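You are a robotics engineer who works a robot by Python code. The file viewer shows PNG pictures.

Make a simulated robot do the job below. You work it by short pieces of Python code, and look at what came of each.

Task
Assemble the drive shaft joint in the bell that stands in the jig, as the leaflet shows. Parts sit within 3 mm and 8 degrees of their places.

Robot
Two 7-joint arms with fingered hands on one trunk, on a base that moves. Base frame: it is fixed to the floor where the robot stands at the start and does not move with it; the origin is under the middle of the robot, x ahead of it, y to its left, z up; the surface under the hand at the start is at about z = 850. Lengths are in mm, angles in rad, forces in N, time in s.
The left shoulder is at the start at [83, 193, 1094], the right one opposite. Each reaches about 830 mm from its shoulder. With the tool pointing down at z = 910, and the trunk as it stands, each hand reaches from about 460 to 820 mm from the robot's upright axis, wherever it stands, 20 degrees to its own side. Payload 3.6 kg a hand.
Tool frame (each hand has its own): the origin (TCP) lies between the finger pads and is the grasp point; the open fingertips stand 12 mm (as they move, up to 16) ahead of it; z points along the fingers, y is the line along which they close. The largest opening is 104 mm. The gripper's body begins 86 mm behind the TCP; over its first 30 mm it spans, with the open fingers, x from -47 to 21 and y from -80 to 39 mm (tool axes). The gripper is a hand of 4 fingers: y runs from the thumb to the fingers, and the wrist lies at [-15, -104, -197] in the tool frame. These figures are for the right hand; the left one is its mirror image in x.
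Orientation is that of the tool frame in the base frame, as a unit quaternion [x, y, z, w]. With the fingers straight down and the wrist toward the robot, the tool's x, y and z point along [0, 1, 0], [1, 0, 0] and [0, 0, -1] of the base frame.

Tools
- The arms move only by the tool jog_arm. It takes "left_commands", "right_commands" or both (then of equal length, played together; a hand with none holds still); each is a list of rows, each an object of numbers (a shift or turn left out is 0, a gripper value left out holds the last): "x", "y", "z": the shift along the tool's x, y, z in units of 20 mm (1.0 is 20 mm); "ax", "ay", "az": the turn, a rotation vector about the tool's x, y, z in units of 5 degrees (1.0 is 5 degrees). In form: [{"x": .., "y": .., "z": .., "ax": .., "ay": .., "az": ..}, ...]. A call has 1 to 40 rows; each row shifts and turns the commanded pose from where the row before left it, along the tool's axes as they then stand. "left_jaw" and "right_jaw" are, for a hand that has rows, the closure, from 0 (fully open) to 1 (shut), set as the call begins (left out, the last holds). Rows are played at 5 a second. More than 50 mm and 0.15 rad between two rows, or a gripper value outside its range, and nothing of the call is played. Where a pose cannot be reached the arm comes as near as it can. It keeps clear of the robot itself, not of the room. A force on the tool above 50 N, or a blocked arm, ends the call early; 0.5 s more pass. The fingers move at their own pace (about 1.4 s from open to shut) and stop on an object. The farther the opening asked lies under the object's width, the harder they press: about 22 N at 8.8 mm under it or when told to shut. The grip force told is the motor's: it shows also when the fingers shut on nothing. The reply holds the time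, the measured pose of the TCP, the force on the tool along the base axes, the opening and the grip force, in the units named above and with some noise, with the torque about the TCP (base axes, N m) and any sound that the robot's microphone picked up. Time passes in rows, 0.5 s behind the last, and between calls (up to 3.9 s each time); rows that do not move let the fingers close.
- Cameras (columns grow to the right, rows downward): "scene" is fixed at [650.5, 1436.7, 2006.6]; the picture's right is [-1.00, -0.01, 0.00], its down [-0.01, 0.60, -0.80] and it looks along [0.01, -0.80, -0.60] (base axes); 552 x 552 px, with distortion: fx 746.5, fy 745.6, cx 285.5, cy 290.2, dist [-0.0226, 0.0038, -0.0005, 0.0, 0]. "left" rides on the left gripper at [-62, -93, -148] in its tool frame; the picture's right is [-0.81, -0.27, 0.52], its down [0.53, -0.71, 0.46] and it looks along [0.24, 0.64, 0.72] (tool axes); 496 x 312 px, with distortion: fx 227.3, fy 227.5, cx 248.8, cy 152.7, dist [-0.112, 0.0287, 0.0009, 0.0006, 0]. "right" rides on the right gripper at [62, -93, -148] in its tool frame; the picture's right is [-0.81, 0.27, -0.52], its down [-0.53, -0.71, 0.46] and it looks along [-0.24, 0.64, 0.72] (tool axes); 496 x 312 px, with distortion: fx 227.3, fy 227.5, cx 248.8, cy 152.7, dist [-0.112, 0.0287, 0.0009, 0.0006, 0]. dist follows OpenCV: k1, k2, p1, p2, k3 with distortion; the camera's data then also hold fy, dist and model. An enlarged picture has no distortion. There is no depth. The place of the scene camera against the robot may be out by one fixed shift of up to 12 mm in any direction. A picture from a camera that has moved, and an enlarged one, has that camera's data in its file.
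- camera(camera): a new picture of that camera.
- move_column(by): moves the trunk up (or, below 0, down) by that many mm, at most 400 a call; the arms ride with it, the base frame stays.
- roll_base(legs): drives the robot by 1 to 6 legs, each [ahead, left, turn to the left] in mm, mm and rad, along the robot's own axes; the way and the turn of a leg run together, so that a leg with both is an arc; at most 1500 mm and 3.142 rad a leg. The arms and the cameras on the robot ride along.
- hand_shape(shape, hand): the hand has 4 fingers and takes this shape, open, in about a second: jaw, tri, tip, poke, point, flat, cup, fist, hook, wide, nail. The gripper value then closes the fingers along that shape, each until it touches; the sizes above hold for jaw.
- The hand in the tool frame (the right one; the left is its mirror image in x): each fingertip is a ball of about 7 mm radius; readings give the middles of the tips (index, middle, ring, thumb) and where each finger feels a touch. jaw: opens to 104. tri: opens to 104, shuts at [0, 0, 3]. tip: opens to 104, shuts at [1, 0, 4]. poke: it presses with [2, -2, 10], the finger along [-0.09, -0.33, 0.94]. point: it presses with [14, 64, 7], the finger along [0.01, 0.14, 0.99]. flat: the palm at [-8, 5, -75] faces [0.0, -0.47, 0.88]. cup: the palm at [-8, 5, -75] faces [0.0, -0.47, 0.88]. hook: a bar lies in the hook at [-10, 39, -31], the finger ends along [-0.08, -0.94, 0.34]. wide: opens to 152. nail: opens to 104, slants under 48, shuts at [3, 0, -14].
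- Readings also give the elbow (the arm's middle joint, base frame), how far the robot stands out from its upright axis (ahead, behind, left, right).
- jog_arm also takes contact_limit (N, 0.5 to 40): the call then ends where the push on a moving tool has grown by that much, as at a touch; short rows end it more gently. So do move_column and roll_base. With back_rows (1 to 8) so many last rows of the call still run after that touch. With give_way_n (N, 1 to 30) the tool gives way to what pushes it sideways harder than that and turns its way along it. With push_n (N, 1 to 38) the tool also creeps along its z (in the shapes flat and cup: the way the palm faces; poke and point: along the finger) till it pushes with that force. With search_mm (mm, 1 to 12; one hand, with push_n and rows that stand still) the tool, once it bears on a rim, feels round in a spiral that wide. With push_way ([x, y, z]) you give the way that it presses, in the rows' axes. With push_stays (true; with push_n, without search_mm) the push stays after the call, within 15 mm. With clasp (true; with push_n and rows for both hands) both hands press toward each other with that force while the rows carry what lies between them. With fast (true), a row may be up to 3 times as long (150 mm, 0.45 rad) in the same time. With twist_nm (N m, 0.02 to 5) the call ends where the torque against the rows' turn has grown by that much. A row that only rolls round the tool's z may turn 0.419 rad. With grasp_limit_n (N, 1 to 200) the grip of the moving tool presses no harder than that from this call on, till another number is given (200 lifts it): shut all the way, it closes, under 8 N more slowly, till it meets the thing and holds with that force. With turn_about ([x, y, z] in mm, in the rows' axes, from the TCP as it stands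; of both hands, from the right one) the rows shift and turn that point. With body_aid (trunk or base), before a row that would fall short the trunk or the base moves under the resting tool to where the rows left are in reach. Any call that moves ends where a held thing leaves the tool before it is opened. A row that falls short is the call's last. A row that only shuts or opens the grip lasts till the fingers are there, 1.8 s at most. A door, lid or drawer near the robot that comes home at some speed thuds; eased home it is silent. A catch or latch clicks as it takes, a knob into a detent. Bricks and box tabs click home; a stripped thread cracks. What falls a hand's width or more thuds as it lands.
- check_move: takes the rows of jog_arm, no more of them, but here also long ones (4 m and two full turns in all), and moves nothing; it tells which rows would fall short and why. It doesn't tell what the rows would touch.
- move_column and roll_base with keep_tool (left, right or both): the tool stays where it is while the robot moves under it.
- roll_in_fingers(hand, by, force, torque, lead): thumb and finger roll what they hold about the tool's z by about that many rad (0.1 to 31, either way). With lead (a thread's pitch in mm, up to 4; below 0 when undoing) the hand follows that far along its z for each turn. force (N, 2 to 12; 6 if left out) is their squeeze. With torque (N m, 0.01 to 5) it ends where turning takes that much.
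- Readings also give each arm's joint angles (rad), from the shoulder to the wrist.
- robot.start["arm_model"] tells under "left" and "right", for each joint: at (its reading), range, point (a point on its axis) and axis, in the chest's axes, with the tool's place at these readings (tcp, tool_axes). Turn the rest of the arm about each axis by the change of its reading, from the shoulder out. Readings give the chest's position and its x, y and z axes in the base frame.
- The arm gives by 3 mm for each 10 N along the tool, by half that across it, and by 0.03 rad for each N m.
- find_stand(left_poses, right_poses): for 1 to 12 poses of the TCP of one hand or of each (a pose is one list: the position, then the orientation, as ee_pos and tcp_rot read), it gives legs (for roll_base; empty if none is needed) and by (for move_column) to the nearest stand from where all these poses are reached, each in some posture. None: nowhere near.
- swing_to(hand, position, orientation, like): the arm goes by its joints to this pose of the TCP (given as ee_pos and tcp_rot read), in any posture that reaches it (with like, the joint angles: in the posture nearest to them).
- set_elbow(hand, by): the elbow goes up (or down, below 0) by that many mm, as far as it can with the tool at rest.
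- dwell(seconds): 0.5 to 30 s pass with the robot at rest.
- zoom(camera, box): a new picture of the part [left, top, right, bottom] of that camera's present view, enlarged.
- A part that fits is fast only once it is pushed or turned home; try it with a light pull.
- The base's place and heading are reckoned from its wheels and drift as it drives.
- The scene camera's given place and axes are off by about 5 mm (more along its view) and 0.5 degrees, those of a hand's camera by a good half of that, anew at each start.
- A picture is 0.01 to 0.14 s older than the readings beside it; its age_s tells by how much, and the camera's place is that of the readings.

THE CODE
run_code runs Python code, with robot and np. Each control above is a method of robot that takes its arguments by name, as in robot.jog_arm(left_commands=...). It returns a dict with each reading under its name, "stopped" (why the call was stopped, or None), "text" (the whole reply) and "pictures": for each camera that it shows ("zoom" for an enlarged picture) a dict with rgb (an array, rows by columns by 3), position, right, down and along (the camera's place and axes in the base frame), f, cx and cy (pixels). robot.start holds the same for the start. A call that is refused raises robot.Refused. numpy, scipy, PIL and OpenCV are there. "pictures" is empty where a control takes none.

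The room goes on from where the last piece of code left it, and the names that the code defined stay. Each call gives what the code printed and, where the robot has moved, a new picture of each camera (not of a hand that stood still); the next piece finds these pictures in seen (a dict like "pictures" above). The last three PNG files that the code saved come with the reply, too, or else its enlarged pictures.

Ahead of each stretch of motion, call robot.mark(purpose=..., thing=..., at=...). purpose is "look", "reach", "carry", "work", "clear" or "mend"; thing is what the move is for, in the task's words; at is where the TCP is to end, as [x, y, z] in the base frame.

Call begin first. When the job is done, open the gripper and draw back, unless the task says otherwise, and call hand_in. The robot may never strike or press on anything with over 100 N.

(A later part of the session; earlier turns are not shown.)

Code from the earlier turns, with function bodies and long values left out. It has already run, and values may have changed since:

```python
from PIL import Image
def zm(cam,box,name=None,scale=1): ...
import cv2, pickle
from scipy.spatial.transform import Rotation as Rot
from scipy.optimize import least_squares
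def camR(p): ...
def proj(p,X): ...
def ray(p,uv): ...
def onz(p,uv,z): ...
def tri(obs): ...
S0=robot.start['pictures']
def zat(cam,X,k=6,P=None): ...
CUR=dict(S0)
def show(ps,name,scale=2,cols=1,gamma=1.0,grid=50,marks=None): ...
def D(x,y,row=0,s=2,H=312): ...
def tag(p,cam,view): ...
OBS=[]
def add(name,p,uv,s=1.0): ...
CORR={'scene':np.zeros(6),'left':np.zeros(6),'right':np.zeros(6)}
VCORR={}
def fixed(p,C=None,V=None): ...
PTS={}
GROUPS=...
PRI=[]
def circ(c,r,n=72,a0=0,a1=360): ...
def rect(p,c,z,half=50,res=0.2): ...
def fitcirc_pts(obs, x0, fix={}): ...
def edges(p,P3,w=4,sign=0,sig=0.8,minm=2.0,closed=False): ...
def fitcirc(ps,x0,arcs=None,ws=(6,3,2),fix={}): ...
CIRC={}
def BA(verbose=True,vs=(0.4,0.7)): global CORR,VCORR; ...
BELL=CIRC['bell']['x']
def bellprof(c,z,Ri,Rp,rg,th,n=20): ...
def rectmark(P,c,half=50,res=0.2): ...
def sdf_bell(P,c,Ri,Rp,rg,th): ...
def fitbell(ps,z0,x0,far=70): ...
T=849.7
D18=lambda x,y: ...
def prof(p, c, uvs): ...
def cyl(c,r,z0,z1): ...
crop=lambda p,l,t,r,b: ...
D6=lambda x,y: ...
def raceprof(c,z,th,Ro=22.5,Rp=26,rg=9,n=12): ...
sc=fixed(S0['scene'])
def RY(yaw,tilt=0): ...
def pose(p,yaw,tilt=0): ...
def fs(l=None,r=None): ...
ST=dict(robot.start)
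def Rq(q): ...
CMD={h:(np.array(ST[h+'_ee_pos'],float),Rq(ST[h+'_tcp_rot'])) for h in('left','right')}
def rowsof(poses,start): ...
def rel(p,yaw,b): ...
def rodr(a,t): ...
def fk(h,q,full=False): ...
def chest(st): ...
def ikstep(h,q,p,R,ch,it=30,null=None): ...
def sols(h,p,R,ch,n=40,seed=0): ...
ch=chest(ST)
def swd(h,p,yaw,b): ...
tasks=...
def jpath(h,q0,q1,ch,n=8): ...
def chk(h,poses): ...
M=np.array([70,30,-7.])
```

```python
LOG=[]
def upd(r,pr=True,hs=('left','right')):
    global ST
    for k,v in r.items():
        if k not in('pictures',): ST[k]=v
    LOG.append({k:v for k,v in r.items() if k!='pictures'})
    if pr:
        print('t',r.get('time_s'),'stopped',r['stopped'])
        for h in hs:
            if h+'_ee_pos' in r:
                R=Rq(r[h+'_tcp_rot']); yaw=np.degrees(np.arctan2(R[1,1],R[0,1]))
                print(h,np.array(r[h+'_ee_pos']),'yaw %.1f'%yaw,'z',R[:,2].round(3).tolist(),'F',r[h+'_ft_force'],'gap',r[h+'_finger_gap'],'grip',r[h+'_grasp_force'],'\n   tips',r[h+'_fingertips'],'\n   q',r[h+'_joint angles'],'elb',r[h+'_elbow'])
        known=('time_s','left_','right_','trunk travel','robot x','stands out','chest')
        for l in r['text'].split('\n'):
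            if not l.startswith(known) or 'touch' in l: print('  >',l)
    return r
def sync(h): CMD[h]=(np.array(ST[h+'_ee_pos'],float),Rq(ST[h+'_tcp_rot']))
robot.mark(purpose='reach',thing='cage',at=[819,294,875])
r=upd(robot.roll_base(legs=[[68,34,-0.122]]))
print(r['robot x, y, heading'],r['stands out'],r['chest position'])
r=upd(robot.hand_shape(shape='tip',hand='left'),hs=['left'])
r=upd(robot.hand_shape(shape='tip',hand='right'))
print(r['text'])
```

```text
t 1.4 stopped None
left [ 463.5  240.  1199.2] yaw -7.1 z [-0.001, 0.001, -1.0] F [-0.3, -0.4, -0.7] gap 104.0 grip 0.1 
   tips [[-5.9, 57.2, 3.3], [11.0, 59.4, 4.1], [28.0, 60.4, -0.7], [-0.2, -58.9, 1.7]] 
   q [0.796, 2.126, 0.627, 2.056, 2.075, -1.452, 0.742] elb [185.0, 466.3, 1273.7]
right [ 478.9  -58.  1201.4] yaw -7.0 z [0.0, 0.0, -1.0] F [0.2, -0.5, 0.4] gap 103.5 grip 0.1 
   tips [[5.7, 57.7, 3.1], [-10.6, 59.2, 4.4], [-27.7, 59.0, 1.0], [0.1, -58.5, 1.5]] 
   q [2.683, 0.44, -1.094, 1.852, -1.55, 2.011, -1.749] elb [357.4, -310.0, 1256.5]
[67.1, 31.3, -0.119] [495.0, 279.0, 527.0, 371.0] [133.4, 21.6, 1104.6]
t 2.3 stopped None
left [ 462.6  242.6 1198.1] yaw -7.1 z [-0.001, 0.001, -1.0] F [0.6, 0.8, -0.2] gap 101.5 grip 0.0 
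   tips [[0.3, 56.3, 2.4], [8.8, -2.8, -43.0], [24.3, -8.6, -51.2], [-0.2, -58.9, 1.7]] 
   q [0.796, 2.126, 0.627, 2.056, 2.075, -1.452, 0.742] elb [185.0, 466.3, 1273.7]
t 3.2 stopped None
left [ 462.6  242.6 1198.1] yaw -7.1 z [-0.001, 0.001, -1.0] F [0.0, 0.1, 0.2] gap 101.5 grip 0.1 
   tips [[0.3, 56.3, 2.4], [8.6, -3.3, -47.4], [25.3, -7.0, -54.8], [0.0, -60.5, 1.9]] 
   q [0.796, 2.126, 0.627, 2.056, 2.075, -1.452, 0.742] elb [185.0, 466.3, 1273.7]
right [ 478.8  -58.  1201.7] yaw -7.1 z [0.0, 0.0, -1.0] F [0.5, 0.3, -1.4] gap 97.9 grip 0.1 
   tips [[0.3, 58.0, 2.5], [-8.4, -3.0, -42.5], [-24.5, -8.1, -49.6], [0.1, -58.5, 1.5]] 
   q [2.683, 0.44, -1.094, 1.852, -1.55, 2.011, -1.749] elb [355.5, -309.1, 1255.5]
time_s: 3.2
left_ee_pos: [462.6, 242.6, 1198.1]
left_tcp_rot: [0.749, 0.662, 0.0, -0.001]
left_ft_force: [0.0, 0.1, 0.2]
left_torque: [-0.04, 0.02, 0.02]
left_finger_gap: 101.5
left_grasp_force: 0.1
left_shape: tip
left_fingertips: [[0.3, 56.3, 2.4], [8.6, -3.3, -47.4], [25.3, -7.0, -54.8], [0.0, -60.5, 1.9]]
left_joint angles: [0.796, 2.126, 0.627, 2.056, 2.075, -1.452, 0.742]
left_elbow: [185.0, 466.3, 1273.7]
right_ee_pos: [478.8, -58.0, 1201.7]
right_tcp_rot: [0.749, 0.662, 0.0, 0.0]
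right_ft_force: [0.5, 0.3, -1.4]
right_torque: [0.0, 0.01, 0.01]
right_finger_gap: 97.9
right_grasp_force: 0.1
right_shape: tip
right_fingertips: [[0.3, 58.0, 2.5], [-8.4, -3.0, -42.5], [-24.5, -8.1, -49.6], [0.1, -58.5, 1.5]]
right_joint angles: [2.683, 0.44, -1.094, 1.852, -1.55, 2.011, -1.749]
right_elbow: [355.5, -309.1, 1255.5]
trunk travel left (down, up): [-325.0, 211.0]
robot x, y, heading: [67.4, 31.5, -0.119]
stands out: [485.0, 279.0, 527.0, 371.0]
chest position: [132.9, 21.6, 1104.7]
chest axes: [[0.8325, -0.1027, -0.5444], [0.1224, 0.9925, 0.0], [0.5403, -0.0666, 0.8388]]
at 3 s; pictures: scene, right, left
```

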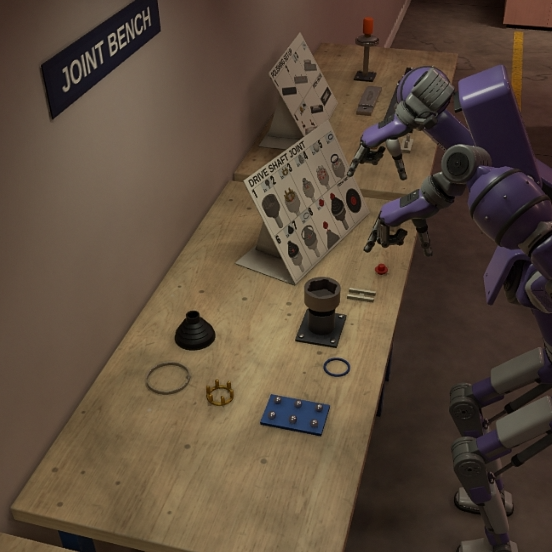

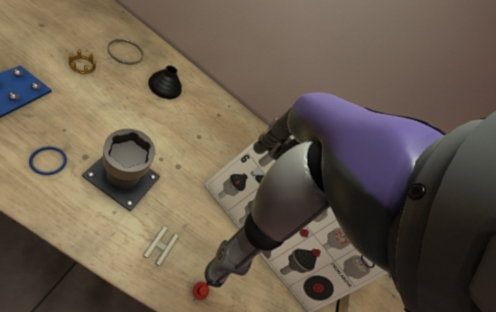

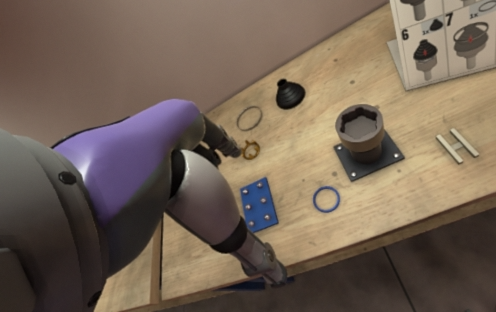

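```python
for h,s in (('left',-1),('right',1)):
    for st,pp in ((robot.start,S0[h]),(ST,seen[h])):
        R=Rq(st[h+'_tcp_rot']); print(h,R.T@(pp['position']-np.array(st[h+'_ee_pos'])),(R.T@pp['along']).round(4).tolist())
tiles=[]
for t in range(185,480,70):
    for l in range(110,420,70):
        tiles.append(robot.zoom(camera='scene',box=[l,t,l+92,t+92])['pictures']['zoom'])
print([(round(p['f'],1),p['cx'],p['cy']) for p in tiles[:6]])
f6=tiles[0]['f']; cx=tiles[0]['cx']; cy=tiles[0]['cy']
Wm,Hm=2260,2260
acc=np.zeros((Hm,Wm,3),np.float32); wt=np.zeros((Hm,Wm),np.float32)
w1=np.minimum(np.arange(552)+1,552-np.arange(552)).clip(0,60)/60.; w2=np.outer(w1,w1).astype(np.float32)
for p in tiles:
    k=f6/p['f']; A=np.array([[k,0,cx-k*p['cx']],[0,k,cy-k*p['cy']]])
    ww=cv2.warpAffine(w2,A,(Wm,Hm)); acc+=cv2.warpAffine(p['rgb'].astype(np.float32),A,(Wm,Hm),flags=cv2.INTER_CUBIC)*ww[...,None]; wt+=ww
MOS=tag(dict(tiles[0],rgb=(acc/np.maximum(wt,1e-6)[...,None]).clip(0,255).astype(np.uint8)),'scene','scene0')
Image.fromarray(MOS['rgb']).resize((1130,1130)).save('z1.png')
```

```text
left [ -60.5  -92.4 -147.9] [0.244, 0.6439, 0.7251]
left [ -61.4   -91.65 -148.44] [0.2449, 0.6457, 0.7234]
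right [  62.01  -92.21 -145.58] [-0.2444, 0.6465, 0.7227]
right [  62.29  -94.27 -147.2 ] [-0.2441, 0.6449, 0.7242]
Traceback (most recent call last):
  File "code24", line 8, in <module>
    tiles.append(robot.zoom(camera='scene',box=[l,t,l+92,t+92])['pictures']['zoom'])
                 ~~~~~~~~~~^^^^^^^^^^^^^^^^^^^^^^^^^^^^^^^^^^^^
Refused: 557 is not a number from 0 to 552
at 8 s; pictures: 131_zoom.png, 132_zoom.png, 133_zoom.png
```

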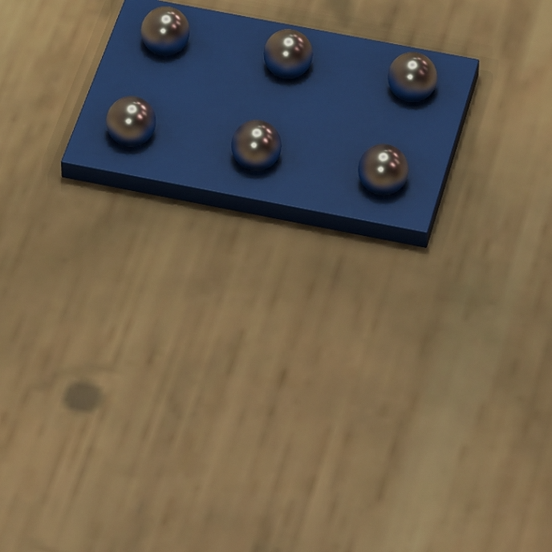

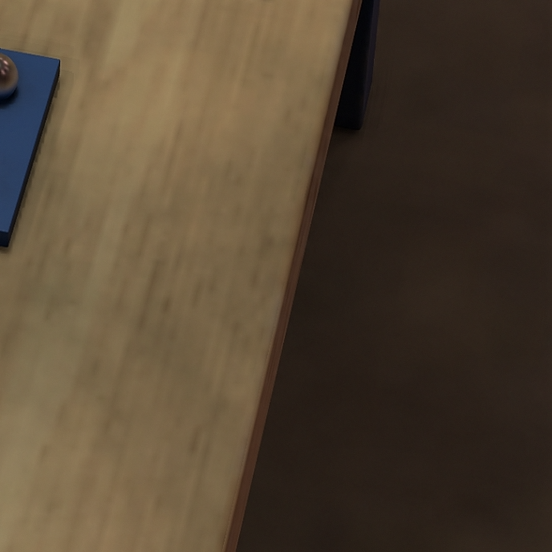

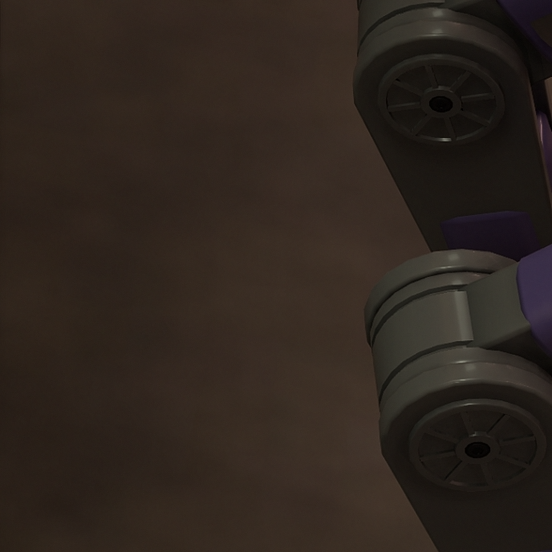

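```python
f6=tiles[0]['f']; cx=tiles[0]['cx']; cy=tiles[0]['cy']
print(len(tiles),[(round(p['f'],1),p['cx'],p['cy']) for p in tiles[:6]])
Wm,Hm=2260,1830
acc=np.zeros((Hm,Wm,3),np.float32); wt=np.zeros((Hm,Wm),np.float32)
w1=(np.minimum(np.arange(552),551-np.arange(552))-4).clip(0,60)/60.; w2=np.outer(w1,w1).astype(np.float32)
for p in tiles:
    k=f6/p['f']; A=np.array([[k,0,cx-k*p['cx']],[0,k,cy-k*p['cy']]])
    ww=cv2.warpAffine(w2,A,(Wm,Hm)); acc+=cv2.warpAffine(p['rgb'].astype(np.float32),A,(Wm,Hm),flags=cv2.INTER_CUBIC)*ww[...,None]; wt+=ww
MOS=tag(dict(tiles[0],rgb=(acc/np.maximum(wt,1e-6)[...,None]).clip(0,255).astype(np.uint8)),'scene','scene0')
Image.fromarray(MOS['rgb']).resize((1130,915)).save('z1.png')
def mosaic(cam,view,k=3,box=None):
    H,W=(552,552) if cam=='scene' else (312,496)
    l0,t0,r0,b0=box or (0,0,W,H); w,h=W/k,H/k
    nx=int(np.ceil((r0-l0-w)/(w*.85)))+1; ny=int(np.ceil((b0-t0-h)/(h*.85)))+1
    ts=[robot.zoom(camera=cam,box=[float(l),float(t),float(min(l+w,W)),float(min(t+h,H))])['pictures']['zoom'] for t in np.linspace(t0,max(b0-h,t0),max(ny,1)) for l in np.linspace(l0,max(r0-w,l0),max(nx,1))]
    f=np.median([p['f'] for p in ts])
    cxm=max(p['cx']*f/p['f'] for p in ts); cym=max(p['cy']*f/p['f'] for p in ts)
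    Wm=int(max((W-p['cx'])*f/p['f'] for p in ts)+cxm); Hm=int(max((H-p['cy'])*f/p['f'] for p in ts)+cym)
    w1=lambda n:(np.minimum(np.arange(n),n-1-np.arange(n))-3).clip(0,30)/30.; w2=np.outer(w1(H),w1(W)).astype(np.float32)
    acc=np.zeros((Hm,Wm,3),np.float32); wt=np.zeros((Hm,Wm),np.float32)
    for p in ts:
        s=f/p['f']; A=np.array([[s,0,cxm-s*p['cx']],[0,s,cym-s*p['cy']]])
        ww=cv2.warpAffine(w2,A,(Wm,Hm)); acc+=cv2.warpAffine(p['rgb'].astype(np.float32),A,(Wm,Hm),flags=cv2.INTER_CUBIC)*ww[...,None]; wt+=ww
    return tag(dict(ts[0],f=f,cx=cxm,cy=cym,rgb=(acc/np.maximum(wt,1e-6)[...,None]).clip(0,255).astype(np.uint8)),cam,view)
V={}
V['left1']=mosaic('left','left1',4,(200,0,496,260)); V['right1']=mosaic('right','right1',4,(0,20,300,312))
Image.fromarray(V['left1']['rgb']).save('z2.png'); Image.fromarray(V['right1']['rgb']).save('z3.png')
print(V['left1']['rgb'].shape,V['left1']['f'])
```

```text
20 [(4464.5, 1051.3, 630.7), (4472.9, 632.7, 631.1), (4472.9, 212.8, 631.1), (4468.7, -206.1, 631.0), (4464.5, -625.6, 631.0), (4468.7, 1051.8, 210.8)]
(1057, 1198, 3) 819.7
at 15 s; pictures: z1.png, z2.png, z3.png
```

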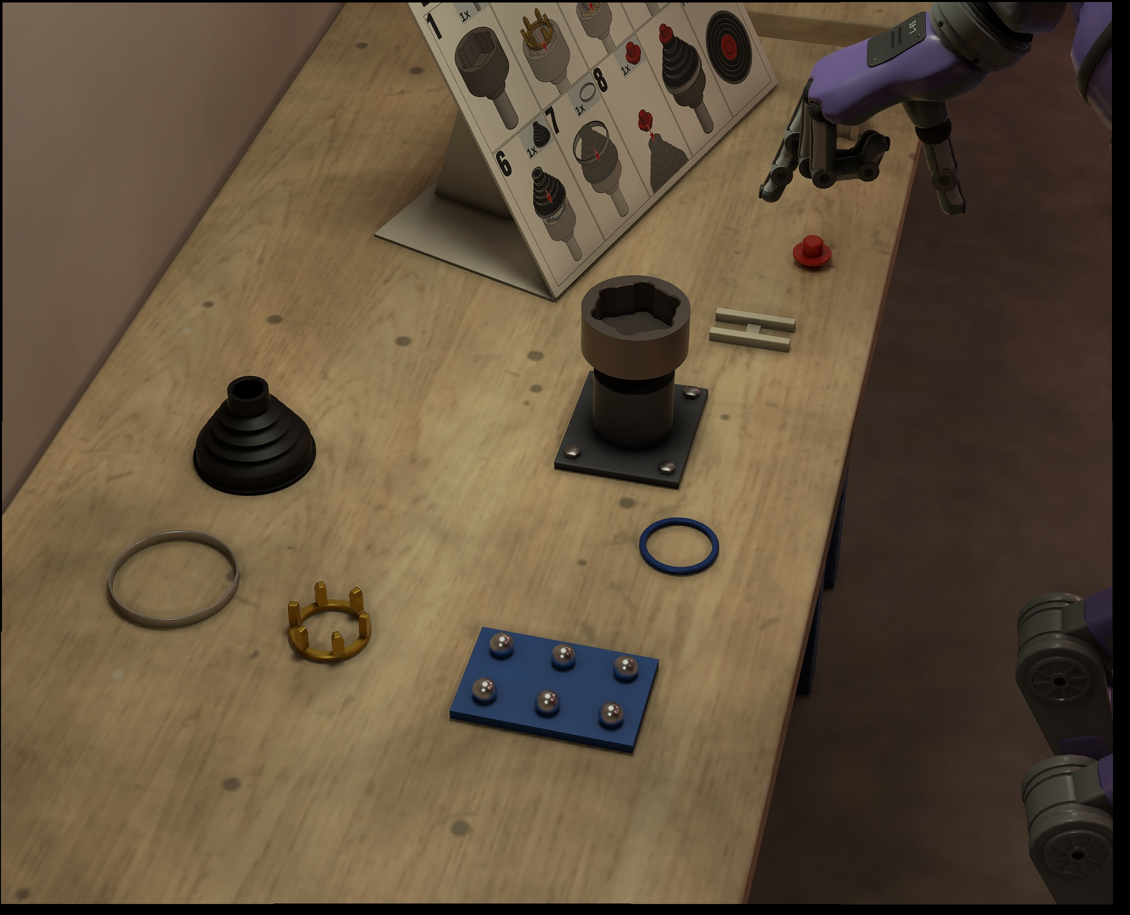

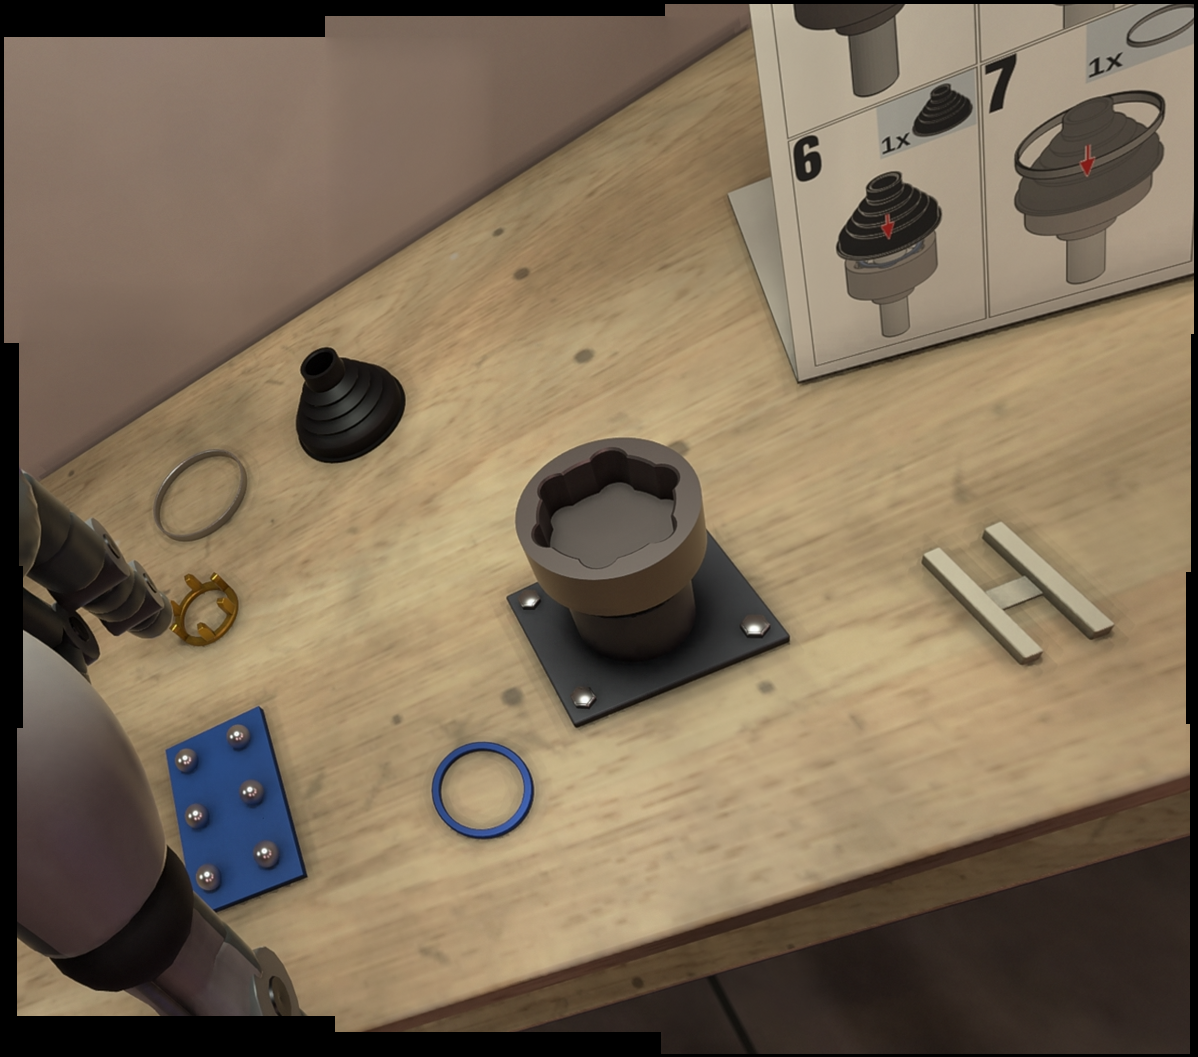

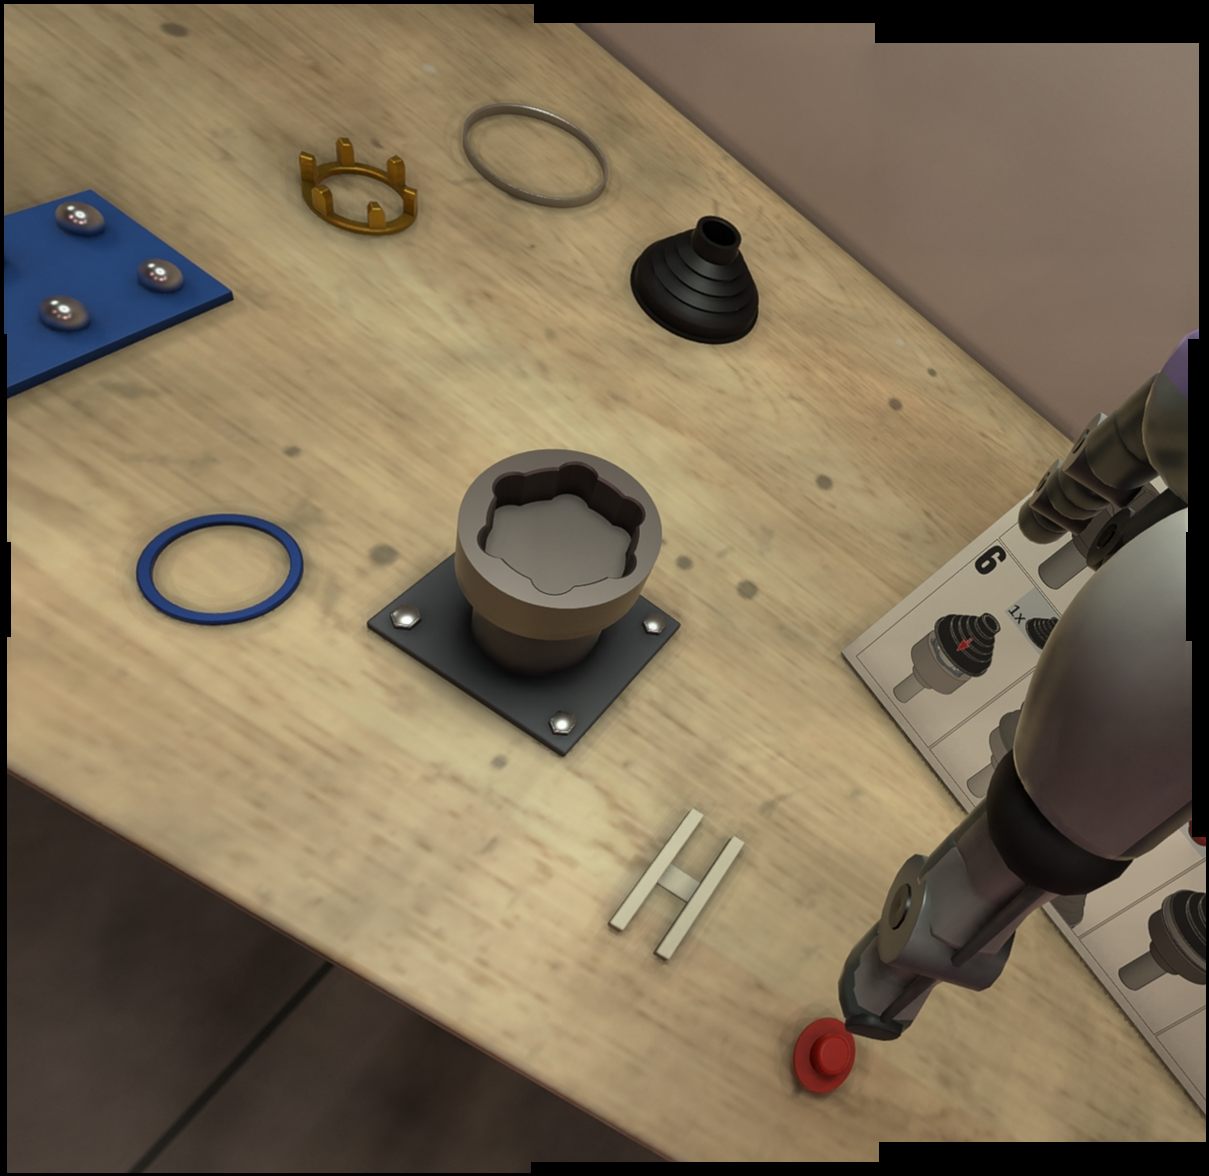

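```python
from scipy.optimize import least_squares
EP={0:np.zeros(3),1:np.zeros(3)}   # reckoned frame of an epoch -> world (epoch 1)
VEP={'left0':0,'right0':0}; EPOCH=1
def fixed(p,C=None,V_=None,E=None):
    C=CORR if C is None else C; V_=VCORR if V_ is None else V_; E=EP if E is None else E
    c=C[p['cam']]+V_.get(p['view'],np.zeros(6))
    R=camR(p); R2=Rot.from_rotvec(c[3:]*1e-3).as_matrix().T@R; pos=p['position']+c[:3]@R
    if p['cam']!='scene':
        e=E[VEP.setdefault(p['view'],EPOCH)]; Rz=rodr([0,0,1],e[2]*1e-3); pos=Rz@pos+[e[0],e[1],0]; R2=R2@Rz.T
    q=dict(p); q['position']=pos; q['right'],q['down'],q['along']=R2
    return q
def hp(im,res):
    a=im.astype(np.float32); g=np.log(a.mean(2)+5)
    wood=(a[...,0]>a[...,2]*1.15)&(a[...,1]>a[...,2]*1.08)&(a[...,0]<a[...,2]*2.2)&(a.mean(2)>55)&(a[...,0]<a[...,1]*1.38)
    return cv2.GaussianBlur(g,(0,0),0.7/res)-cv2.GaussianBlur(g,(0,0),5/res),wood
def rect2(p,x0,x1,y0,y1,z,res):
    X,Y=np.meshgrid(np.arange(x0,x1,res),np.arange(y0,y1,res),indexing='ij'); q=fixed(p)
    P=np.c_[X.ravel(),Y.ravel(),np.full(X.size,z)]; uv=proj(q,P).astype(np.float32); uv[((P-q['position'])@q['along'])<20]=-10
    src=cv2.GaussianBlur(p['rgb'],(0,0),0.6)
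    return cv2.remap(src,uv[:,0].reshape(X.shape),uv[:,1].reshape(X.shape),cv2.INTER_LINEAR)
TM={}
def matchview(p,ref=None,res=0.5,hw=24,sr=12,step=30,thr=0.6,maxn=120):
    ref=ref or MOS; x0,x1,y0,y1=330,1050,-520,520
    a,ma=hp(rect2(ref,x0,x1,y0,y1,T,res),res); b,mb=hp(rect2(p,x0,x1,y0,y1,T,res),res)
    ok=cv2.erode((ma&mb).astype(np.uint8),np.ones((2*hw+17,2*hw+17),np.uint8)); out=[]
    for i in range(hw+sr+1,a.shape[0]-hw-sr-1,step):
        for j in range(hw+sr+1,a.shape[1]-hw-sr-1,step):
            if not ok[i,j]: continue
            t=a[i-hw:i+hw+1,j-hw:j+hw+1]
            if t.std()<0.006 or t.std()>0.09: continue
            c=cv2.matchTemplate(b[i-hw-sr:i+hw+sr+1,j-hw-sr:j+hw+sr+1],t,cv2.TM_CCOEFF_NORMED)
            k,l=np.unravel_index(c.argmax(),c.shape)
            if c.max()<thr or min(k,l)<1 or max(k,l)>2*sr-1: continue
            w=c[k-1:k+2,l-1:l+2]; g=np.array([w[2,1]-w[0,1],w[1,2]-w[1,0]])/2
            Hs=-np.array([[w[2,1]+w[0,1]-2*w[1,1],(w[2,2]+w[0,0]-w[0,2]-w[2,0])/4],[0,w[1,2]+w[1,0]-2*w[1,1]]]); Hs[1,0]=Hs[0,1]
            ev,U=np.linalg.eigh(Hs)
            if ev[0]<1e-3: continue
            d=np.linalg.solve(Hs,g)
            if np.abs(d).max()>1.5: continue
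            A=np.array([x0+i*res,y0+j*res,T]); Bp=A+np.r_[(np.array([k,l])-sr+d)*res,0]
            sg=np.sqrt((res**2*(1.02-c.max())/ev/40)+0.15**2)
            out.append((c.max(),proj(fixed(ref),A)[0],proj(fixed(p),Bp)[0],(U/sg).T,Bp-A))
    out.sort(key=lambda o:-o[0]); out=out[:maxn]
    if out:
        TM[p['view'],id(p)]=(ref,p,np.array([o[1] for o in out]),np.array([o[2] for o in out]),np.array([o[3] for o in out]))
        d=np.array([o[4] for o in out]); print(p['view'],len(out),'ncc',round(float(np.mean([o[0] for o in out])),2),'shift',np.median(d,0)[:2],d.std(0)[:2])
    else: print(p['view'],'no matches')
def BA(verbose=True,vs=(0.25,0.5)):
    global T
    names=sorted(set(o[0] for o in OBS)); views=sorted(set([o[1]['view'] for o in OBS if o[1]['cam']!='scene']+[p['view'] for c in CIRC.values() for p,e in c['obs'] if p['cam']!='scene']+[k[0] for k in TM]))
    for n in names:
        if n not in PTS:
            ob=[(fixed(p),uv) for m,p,uv,s in OBS if m==n]; PTS[n]=tri(ob)[0]
    ni={n:i for i,n in enumerate(names)}; byp={}
    for n,p,uv,s in OBS: byp.setdefault(id(p),(p,[],[],[])); e=byp[id(p)]; e[1].append(ni[n]); e[2].append(uv); e[3].append(s)
    cams=['scene','left','right']; gs=list(GROUPS); cn=list(CIRC); es=[e for e in EP if e!=1]
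    x0=np.r_[np.concatenate([CORR[c] for c in cams]),np.concatenate([VCORR.get(v,np.zeros(6)) for v in views]),np.concatenate([EP[e] for e in es]),[np.mean([PTS[n][2] for n in GROUPS[g] if n in ni]) for g in gs],np.concatenate([CIRC[c]['x'] for c in cn]),np.concatenate([PTS[n] for n in names])]
    def un(x):
        C={c:x[6*i:6*i+6] for i,c in enumerate(cams)}; V_={v:x[18+6*i:24+6*i] for i,v in enumerate(views)}
        k0=18+6*len(views); E={e:x[k0+3*i:k0+3*i+3] for i,e in enumerate(es)}; E[1]=np.zeros(3)
        k=k0+3*len(es); k2=k+len(gs); k3=k2+4*len(cn); return C,V_,E,x[k:k2],x[k2:k3].reshape(-1,4),x[k3:].reshape(-1,3)
    info={}
    def f(x):
        C,V_,E,G,Q,P=un(x); r=[]
        for p,idx,uv,s in byp.values():
            r.append(((proj(fixed(p,C,V_,E),P[idx])-np.array(uv))/np.array(s)[:,None]).ravel())
        for q,c in zip(Q,cn):
            for p,e in CIRC[c]['obs']:
                W=onz(fixed(p,C,V_,E),e,q[2]); r.append((np.hypot(W[:,0]-q[0],W[:,1]-q[1])-q[3])/0.2*np.sqrt(10/max(len(e),10))); info[c,p['view']]=r[-1]
        for k,(ref,p,ua,ub,Wt) in TM.items():
            d=(onz(fixed(ref,C,V_,E),ua,G[0])-onz(fixed(p,C,V_,E),ub,G[0]))[:,:2]; r.append(np.einsum('nij,nj->ni',Wt,d).ravel()*0.6); info[k[0]]=r[-1]
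        r.append(C['scene']/[8,8,10,7,7,7])
        for c in cams[1:]: r.append(C[c]/[2,2,2.5,4,4,4])
        for v in views: r.append(V_[v]/([vs[0]]*3+[vs[1]]*3))
        for e in es: r.append(E[e]/[3,3,5])
        for i,g in enumerate(gs): r.append(np.array([(P[ni[n],2]-G[i])/0.1 for n in GROUPS[g] if n in ni]))
        for n,a,val,s in PRI: r.append([(P[ni[n],a]-val)/s])
        return np.concatenate(r)
    s=least_squares(f,x0,loss='soft_l1',f_scale=1.5,x_scale='jac',max_nfev=25,ftol=1e-5); f(s.x)
    C,V_,E,G,Q,P=un(s.x); CORR.update(C); VCORR.update(V_); EP.update(E); T=float(G[0])
    for n in names: PTS[n]=P[ni[n]]
    for q,c in zip(Q,cn): CIRC[c]['x']=q
    if verbose:
        print('cost',round(s.cost,1),'n',len(s.fun)); print(C); print(V_); print(E); print({g:round(float(v),2) for g,v in zip(gs,G)}); print(dict(zip(cn,Q)))
        cov=np.linalg.pinv(s.jac.T@s.jac); sd=np.sqrt(np.diag(cov)); print('sd cams',sd[:18],'sd circ',un(sd)[4][0])
        print({k:round(float(np.median(np.abs(v))*1.48),2) for k,v in info.items()})
        for n,p,uv,sg in OBS:
            e=proj(fixed(p),PTS[n])[0]-uv
            if np.linalg.norm(e)>2.5*sg: print('  out',n,p['view'],e)
import time; t0=time.time()
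for k in ('left1','right1'):
    matchview(V[k]); 
    CIRC['bell']['obs'].append((V[k],edges(V[k],circ(BELL[:3],BELL[3],90),6)))
print(time.time()-t0); BA(); print(time.time()-t0)
```

```text
left1 120 ncc 0.99 shift [0.52 1.46] [0.11 0.53]
right1 120 ncc 0.99 shift [-1.18 -1.3 ] [0.32 0.54]
9.004885196685791
cost 72.2 n 1118
{'scene': array([-1.89,  4.8 ,  3.61,  1.32, -5.18,  5.7 ]), 'left': array([ 0.78, -0.88, -2.2 , -1.02,  1.89,  0.31]), 'right': array([-1.38, -0.71,  0.49,  6.87,  5.  ,  0.09])}
{'left0': array([-0.03,  0.17,  0.14, -0.09, -0.91,  0.32]), 'left1': array([ 0.04, -0.19, -0.17,  0.07,  1.03, -0.31]), 'right0': array([ 0.12,  0.06,  0.04, -0.47,  0.35, -0.4 ]), 'right1': array([-0.14, -0.07, -0.03,  0.61, -0.27,  0.4 ])}
{0: array([-0.08,  1.14, -1.28]), 1: array([0., 0., 0.])}
{'table': 850.02, 'balls': 863.47, 'tray': 857.53, 'bolts': 862.14, 'prongs': 873.98}
{'bell': array([596.49,  67.85, 974.41,  41.86])}
sd cams [3.95 1.87 7.12 0.29 2.11 1.6  1.51 1.51 1.81 1.45 1.52 1.94 1.71 1.49 1.73 1.53 1.35 1.94] sd circ [1.89 1.68 1.93 0.2 ]
{('bell', 'scene0'): 0.15, ('bell', 'left0'): 0.1, ('bell', 'right0'): 0.1, ('bell', 'left1'): 0.25, ('bell', 'right1'): 0.16, 'left1': 0.22, 'right1': 0.21}
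  out P4 left0 [-0.73 -2.53]
19.011329889297485
at 15 s; pictures: none, as the robot has not moved
```

```python
from scipy.spatial.transform import Slerp
BELL=CIRC['bell']['x']
MS={'left':[],'right':[]}
def notemount(h,p,st):
    R=Rq(st[h+'_tcp_rot']); MS[h].append((R.T@(p['position']-np.array(st[h+'_ee_pos'])),R.T@camR(p).T))
for h in MS: notemount(h,S0[h],robot.start); notemount(h,V[h+'1'],ST)
MNT={}
def setmount():
    for h in MS: MNT[h]=(np.array([-62 if h=='left' else 62,-93,-147.7]),Rot.from_matrix([m[1] for m in MS[h]]).mean().as_matrix())
setmount()
def toolof(p):
    h=p['cam']; R=camR(p).T@MNT[h][1].T; return p['position']-R@MNT[h][0],R
def yawof(R): return np.degrees(np.arctan2(R[1,1],R[0,1]))
NV={'left':1,'right':1}
def snap(h):
    NV[h]+=1; p=tag(robot.camera(camera=h)['pictures'][h],h,h+str(NV[h])); VEP[p['view']]=EPOCH; CUR[h]=p; notemount(h,p,ST); return p
def curve(start,wps,rad=60):
    P=[np.array(start[0],float)]+[np.array(w[0],float) for w in wps]; Rs=[start[1]]+[w[1] for w in wps]
    sl=Slerp(np.arange(len(P)),Rot.from_matrix(Rs)); pts=[P[0]]; us=[0.]
    for i in range(1,len(P)-1):
        la,lb=np.linalg.norm(P[i]-P[i-1])+1e-6,np.linalg.norm(P[i+1]-P[i])+1e-6
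        r=wps[i-1][2] if len(wps[i-1])>2 else rad
        fa,fb=min(r/la,.5 if i>1 else .9),min(r/lb,.5 if i<len(P)-2 else .9)
        a,b=P[i]+(P[i-1]-P[i])*fa,P[i]+(P[i+1]-P[i])*fb
        for t in np.linspace(0,1,12):
            pts.append((1-t)**2*a+2*t*(1-t)*P[i]+t*t*b); us.append((1-t)**2*(i-fa)+2*t*(1-t)*i+t*t*(i+fb))
    pts.append(P[-1]); us.append(len(P)-1.); pts=np.array(pts); us=np.array(us)
    rr=sl(us); dr=(rr[:-1].inv()*rr[1:]).magnitude()
    s=np.r_[0,np.cumsum(np.maximum(np.linalg.norm(np.diff(pts,axis=0),axis=1),dr*340)+1e-9)]
    return s,pts,us,sl
def nrows(L,v): 
    return max(2,int(np.ceil(L/v+2.0))) if L>v*.6 else max(1,int(np.ceil(L/(v*.3))))
def sample(cv,n):
    s,pts,us,sl=cv; k=np.arange(n)+.5; w=np.minimum(1,np.minimum(k,n-k)/2.0); q=np.cumsum(w)/w.sum()*s[-1]
    return [(np.array([np.interp(x,s,pts[:,j]) for j in range(3)]),sl(min(np.interp(x,s,us),us[-1])).as_matrix()) for x in q]
def go(left=None,right=None,v=42,hold=0,check=True,pr=True,**kw):
    W={h:w for h,w in (('left',left),('right',right)) if w}
    cv={h:curve(CMD[h],w) for h,w in W.items()}; n=max(nrows(c[0][-1],v) for c in cv.values())
    ps={h:sample(c,n) for h,c in cv.items()}
    for h in ps: ps[h]+=[ps[h][-1]]*hold
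    rows={h+'_commands':rowsof(ps[h],CMD[h]) for h in ps}
    if check:
        t=robot.check_move(**rows)['text']
        if 'fall short' in t: print(t); raise RuntimeError('short')
    r=upd(robot.jog_arm(**rows,**kw),pr,hs=list(W))
    for h in W:
        p=snap(h); tp,R=toolof(p)
        if r['stopped']: CMD[h]=(tp,R)
        else: CMD[h]=ps[h][-1]
        if pr: print('  ',p['view'],'tool by cam',tp,'yaw %.2f'%yawof(R),'z',R[:,2].round(4).tolist(),'cmd',CMD[h][0])
    return r
for h in MS: CMD[h]=toolof(V[h+'1']); print(CMD[h][0],yawof(CMD[h][1]))
CAGE=np.mean([PTS['P%d'%i] for i in range(1,7)],0); print(CAGE)
robot.mark(purpose='reach',thing='cage (left hand) and inner race (right hand)',at=[819.5,294.5,925])
r=go(left=[([790,290,1010],RY(-12.5),120),([819.5,294.5,920],RY(-12.5))],
     right=[([400,-340,1090],RY(0),120),([381,-387,935],RY(0))],left_jaw=0.25,right_jaw=0.5)
```

```text
[ 464.19  243.07 1198.98] -7.027555699114318
[ 477.42  -57.5  1201.08] -7.042156042075298
[818.92 293.91 873.98]
t 18.5 stopped None
left [817.6 292.9 919.7] yaw -12.2 z [-0.001, -0.006, -1.0] F [0.6, -0.2, 0.0] gap 79.3 grip 0.1 
   tips [[-0.2, 44.8, 4.7], [8.9, -4.4, -46.9], [25.3, -7.0, -54.8], [0.2, -47.1, 2.2]] 
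   q [-0.609, 2.438, 0.808, 0.962, 2.121, -0.702, -0.01] elb [436.7, 366.7, 1164.2]
right [ 380.3 -386.6  934.7] yaw 0.2 z [0.003, 0.0, -1.0] F [-0.7, -0.6, 0.4] gap 50.8 grip 0.1 
   tips [[-0.2, 32.9, 4.1], [-9.2, -4.0, -47.3], [-25.0, -7.2, -56.0], [-0.4, -33.8, 2.7]] 
   q [2.093, 1.979, -1.361, 2.382, -1.642, 1.04, -2.808] elb [-7.2, -453.9, 1104.2]
  > left joints allow a turn about the tool's z of: [0.349, -0.873]
  > right joints allow a turn about the tool's z of: [0.349, 0.0]
   left2 tool by cam [817.69 293.28 920.17] yaw -12.30 z [0.0008, -0.0053, -1.0] cmd [819.5 294.5 920. ]
   right2 tool by cam [ 381.62 -386.69  935.02] yaw 0.12 z [0.0013, 0.0001, -1.0] cmd [ 381. -387.  935.]
at 18 s; pictures: scene, right, left
```

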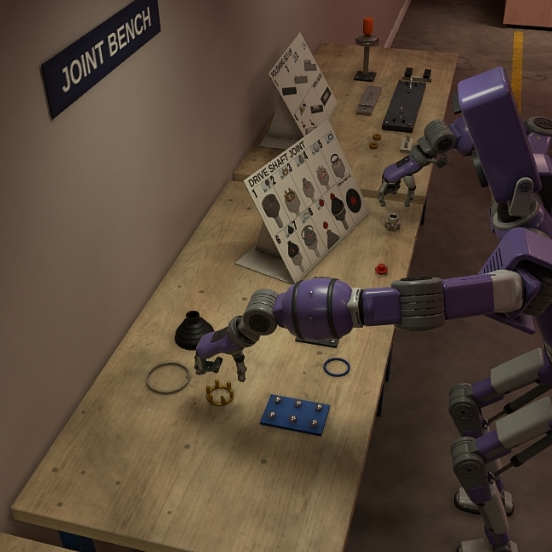

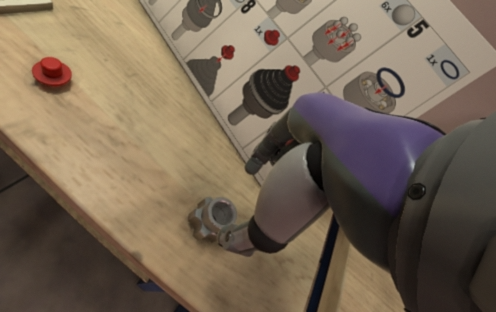

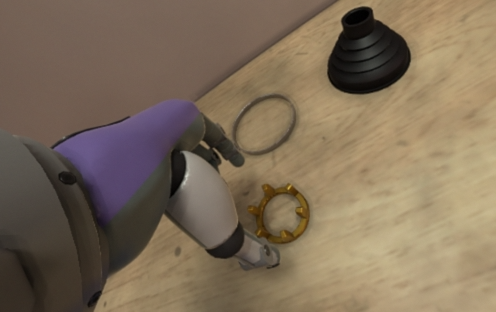

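```python
for h in MS:
    p=snap(h); print(toolof(p)[0],toolof(p)[1][:,2])
V['left2']=mosaic('left','left2',2.5,(215,60,496,312)); V['right2']=mosaic('right','right2',2.5,(0,30,300,312))
CUR['scene']=tag(robot.camera(camera='scene')['pictures']['scene'],'scene','scene0')
def zs(cam,X,k=6,view=None):
    p=CUR[cam]; q=fixed(p); u,v=proj(q,X)[0]; H,W=p['rgb'].shape[:2]; w,h=W/k,H/k
    l=min(max(u-w/2,0),W-w); t=min(max(v-h/2,0),H-h)
    return tag(robot.zoom(camera=cam,box=[float(l),float(t),float(min(l+w,W)),float(min(t+h,H))])['pictures']['zoom'],cam,view or p['view'])
sL=zs('scene',[819,294,900]); sR=zs('scene',[381,-387,910])
matchview(V['left2']); matchview(V['right2'],step=20)
hL=zs('left',[810,294,895],2.2,'left2'); hR=zs('right',[381,-387,905],2.5,'right2')
show([sL,sR],'z1.png',1.8,cols=2,gamma=.6); show([hL],'z2.png',3,gamma=.7); show([hR],'z3.png',3,gamma=.7)
print(hL['position'],V['left2']['position'])
```

```text
[817.69 293.28 920.17] [ 0.   -0.01 -1.  ]
[ 381.62 -386.69  935.02] [ 0.  0. -1.]
left2 120 ncc 0.96 shift [ 0.27 -1.45] [0.15 0.23]
right2 120 ncc 0.97 shift [-0.68 -1.34] [0.08 0.18]
[ 713.5  253.3 1068. ] [ 713.5  253.3 1068. ]
at 18 s; pictures: z1.png, z2.png, z3.png
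```

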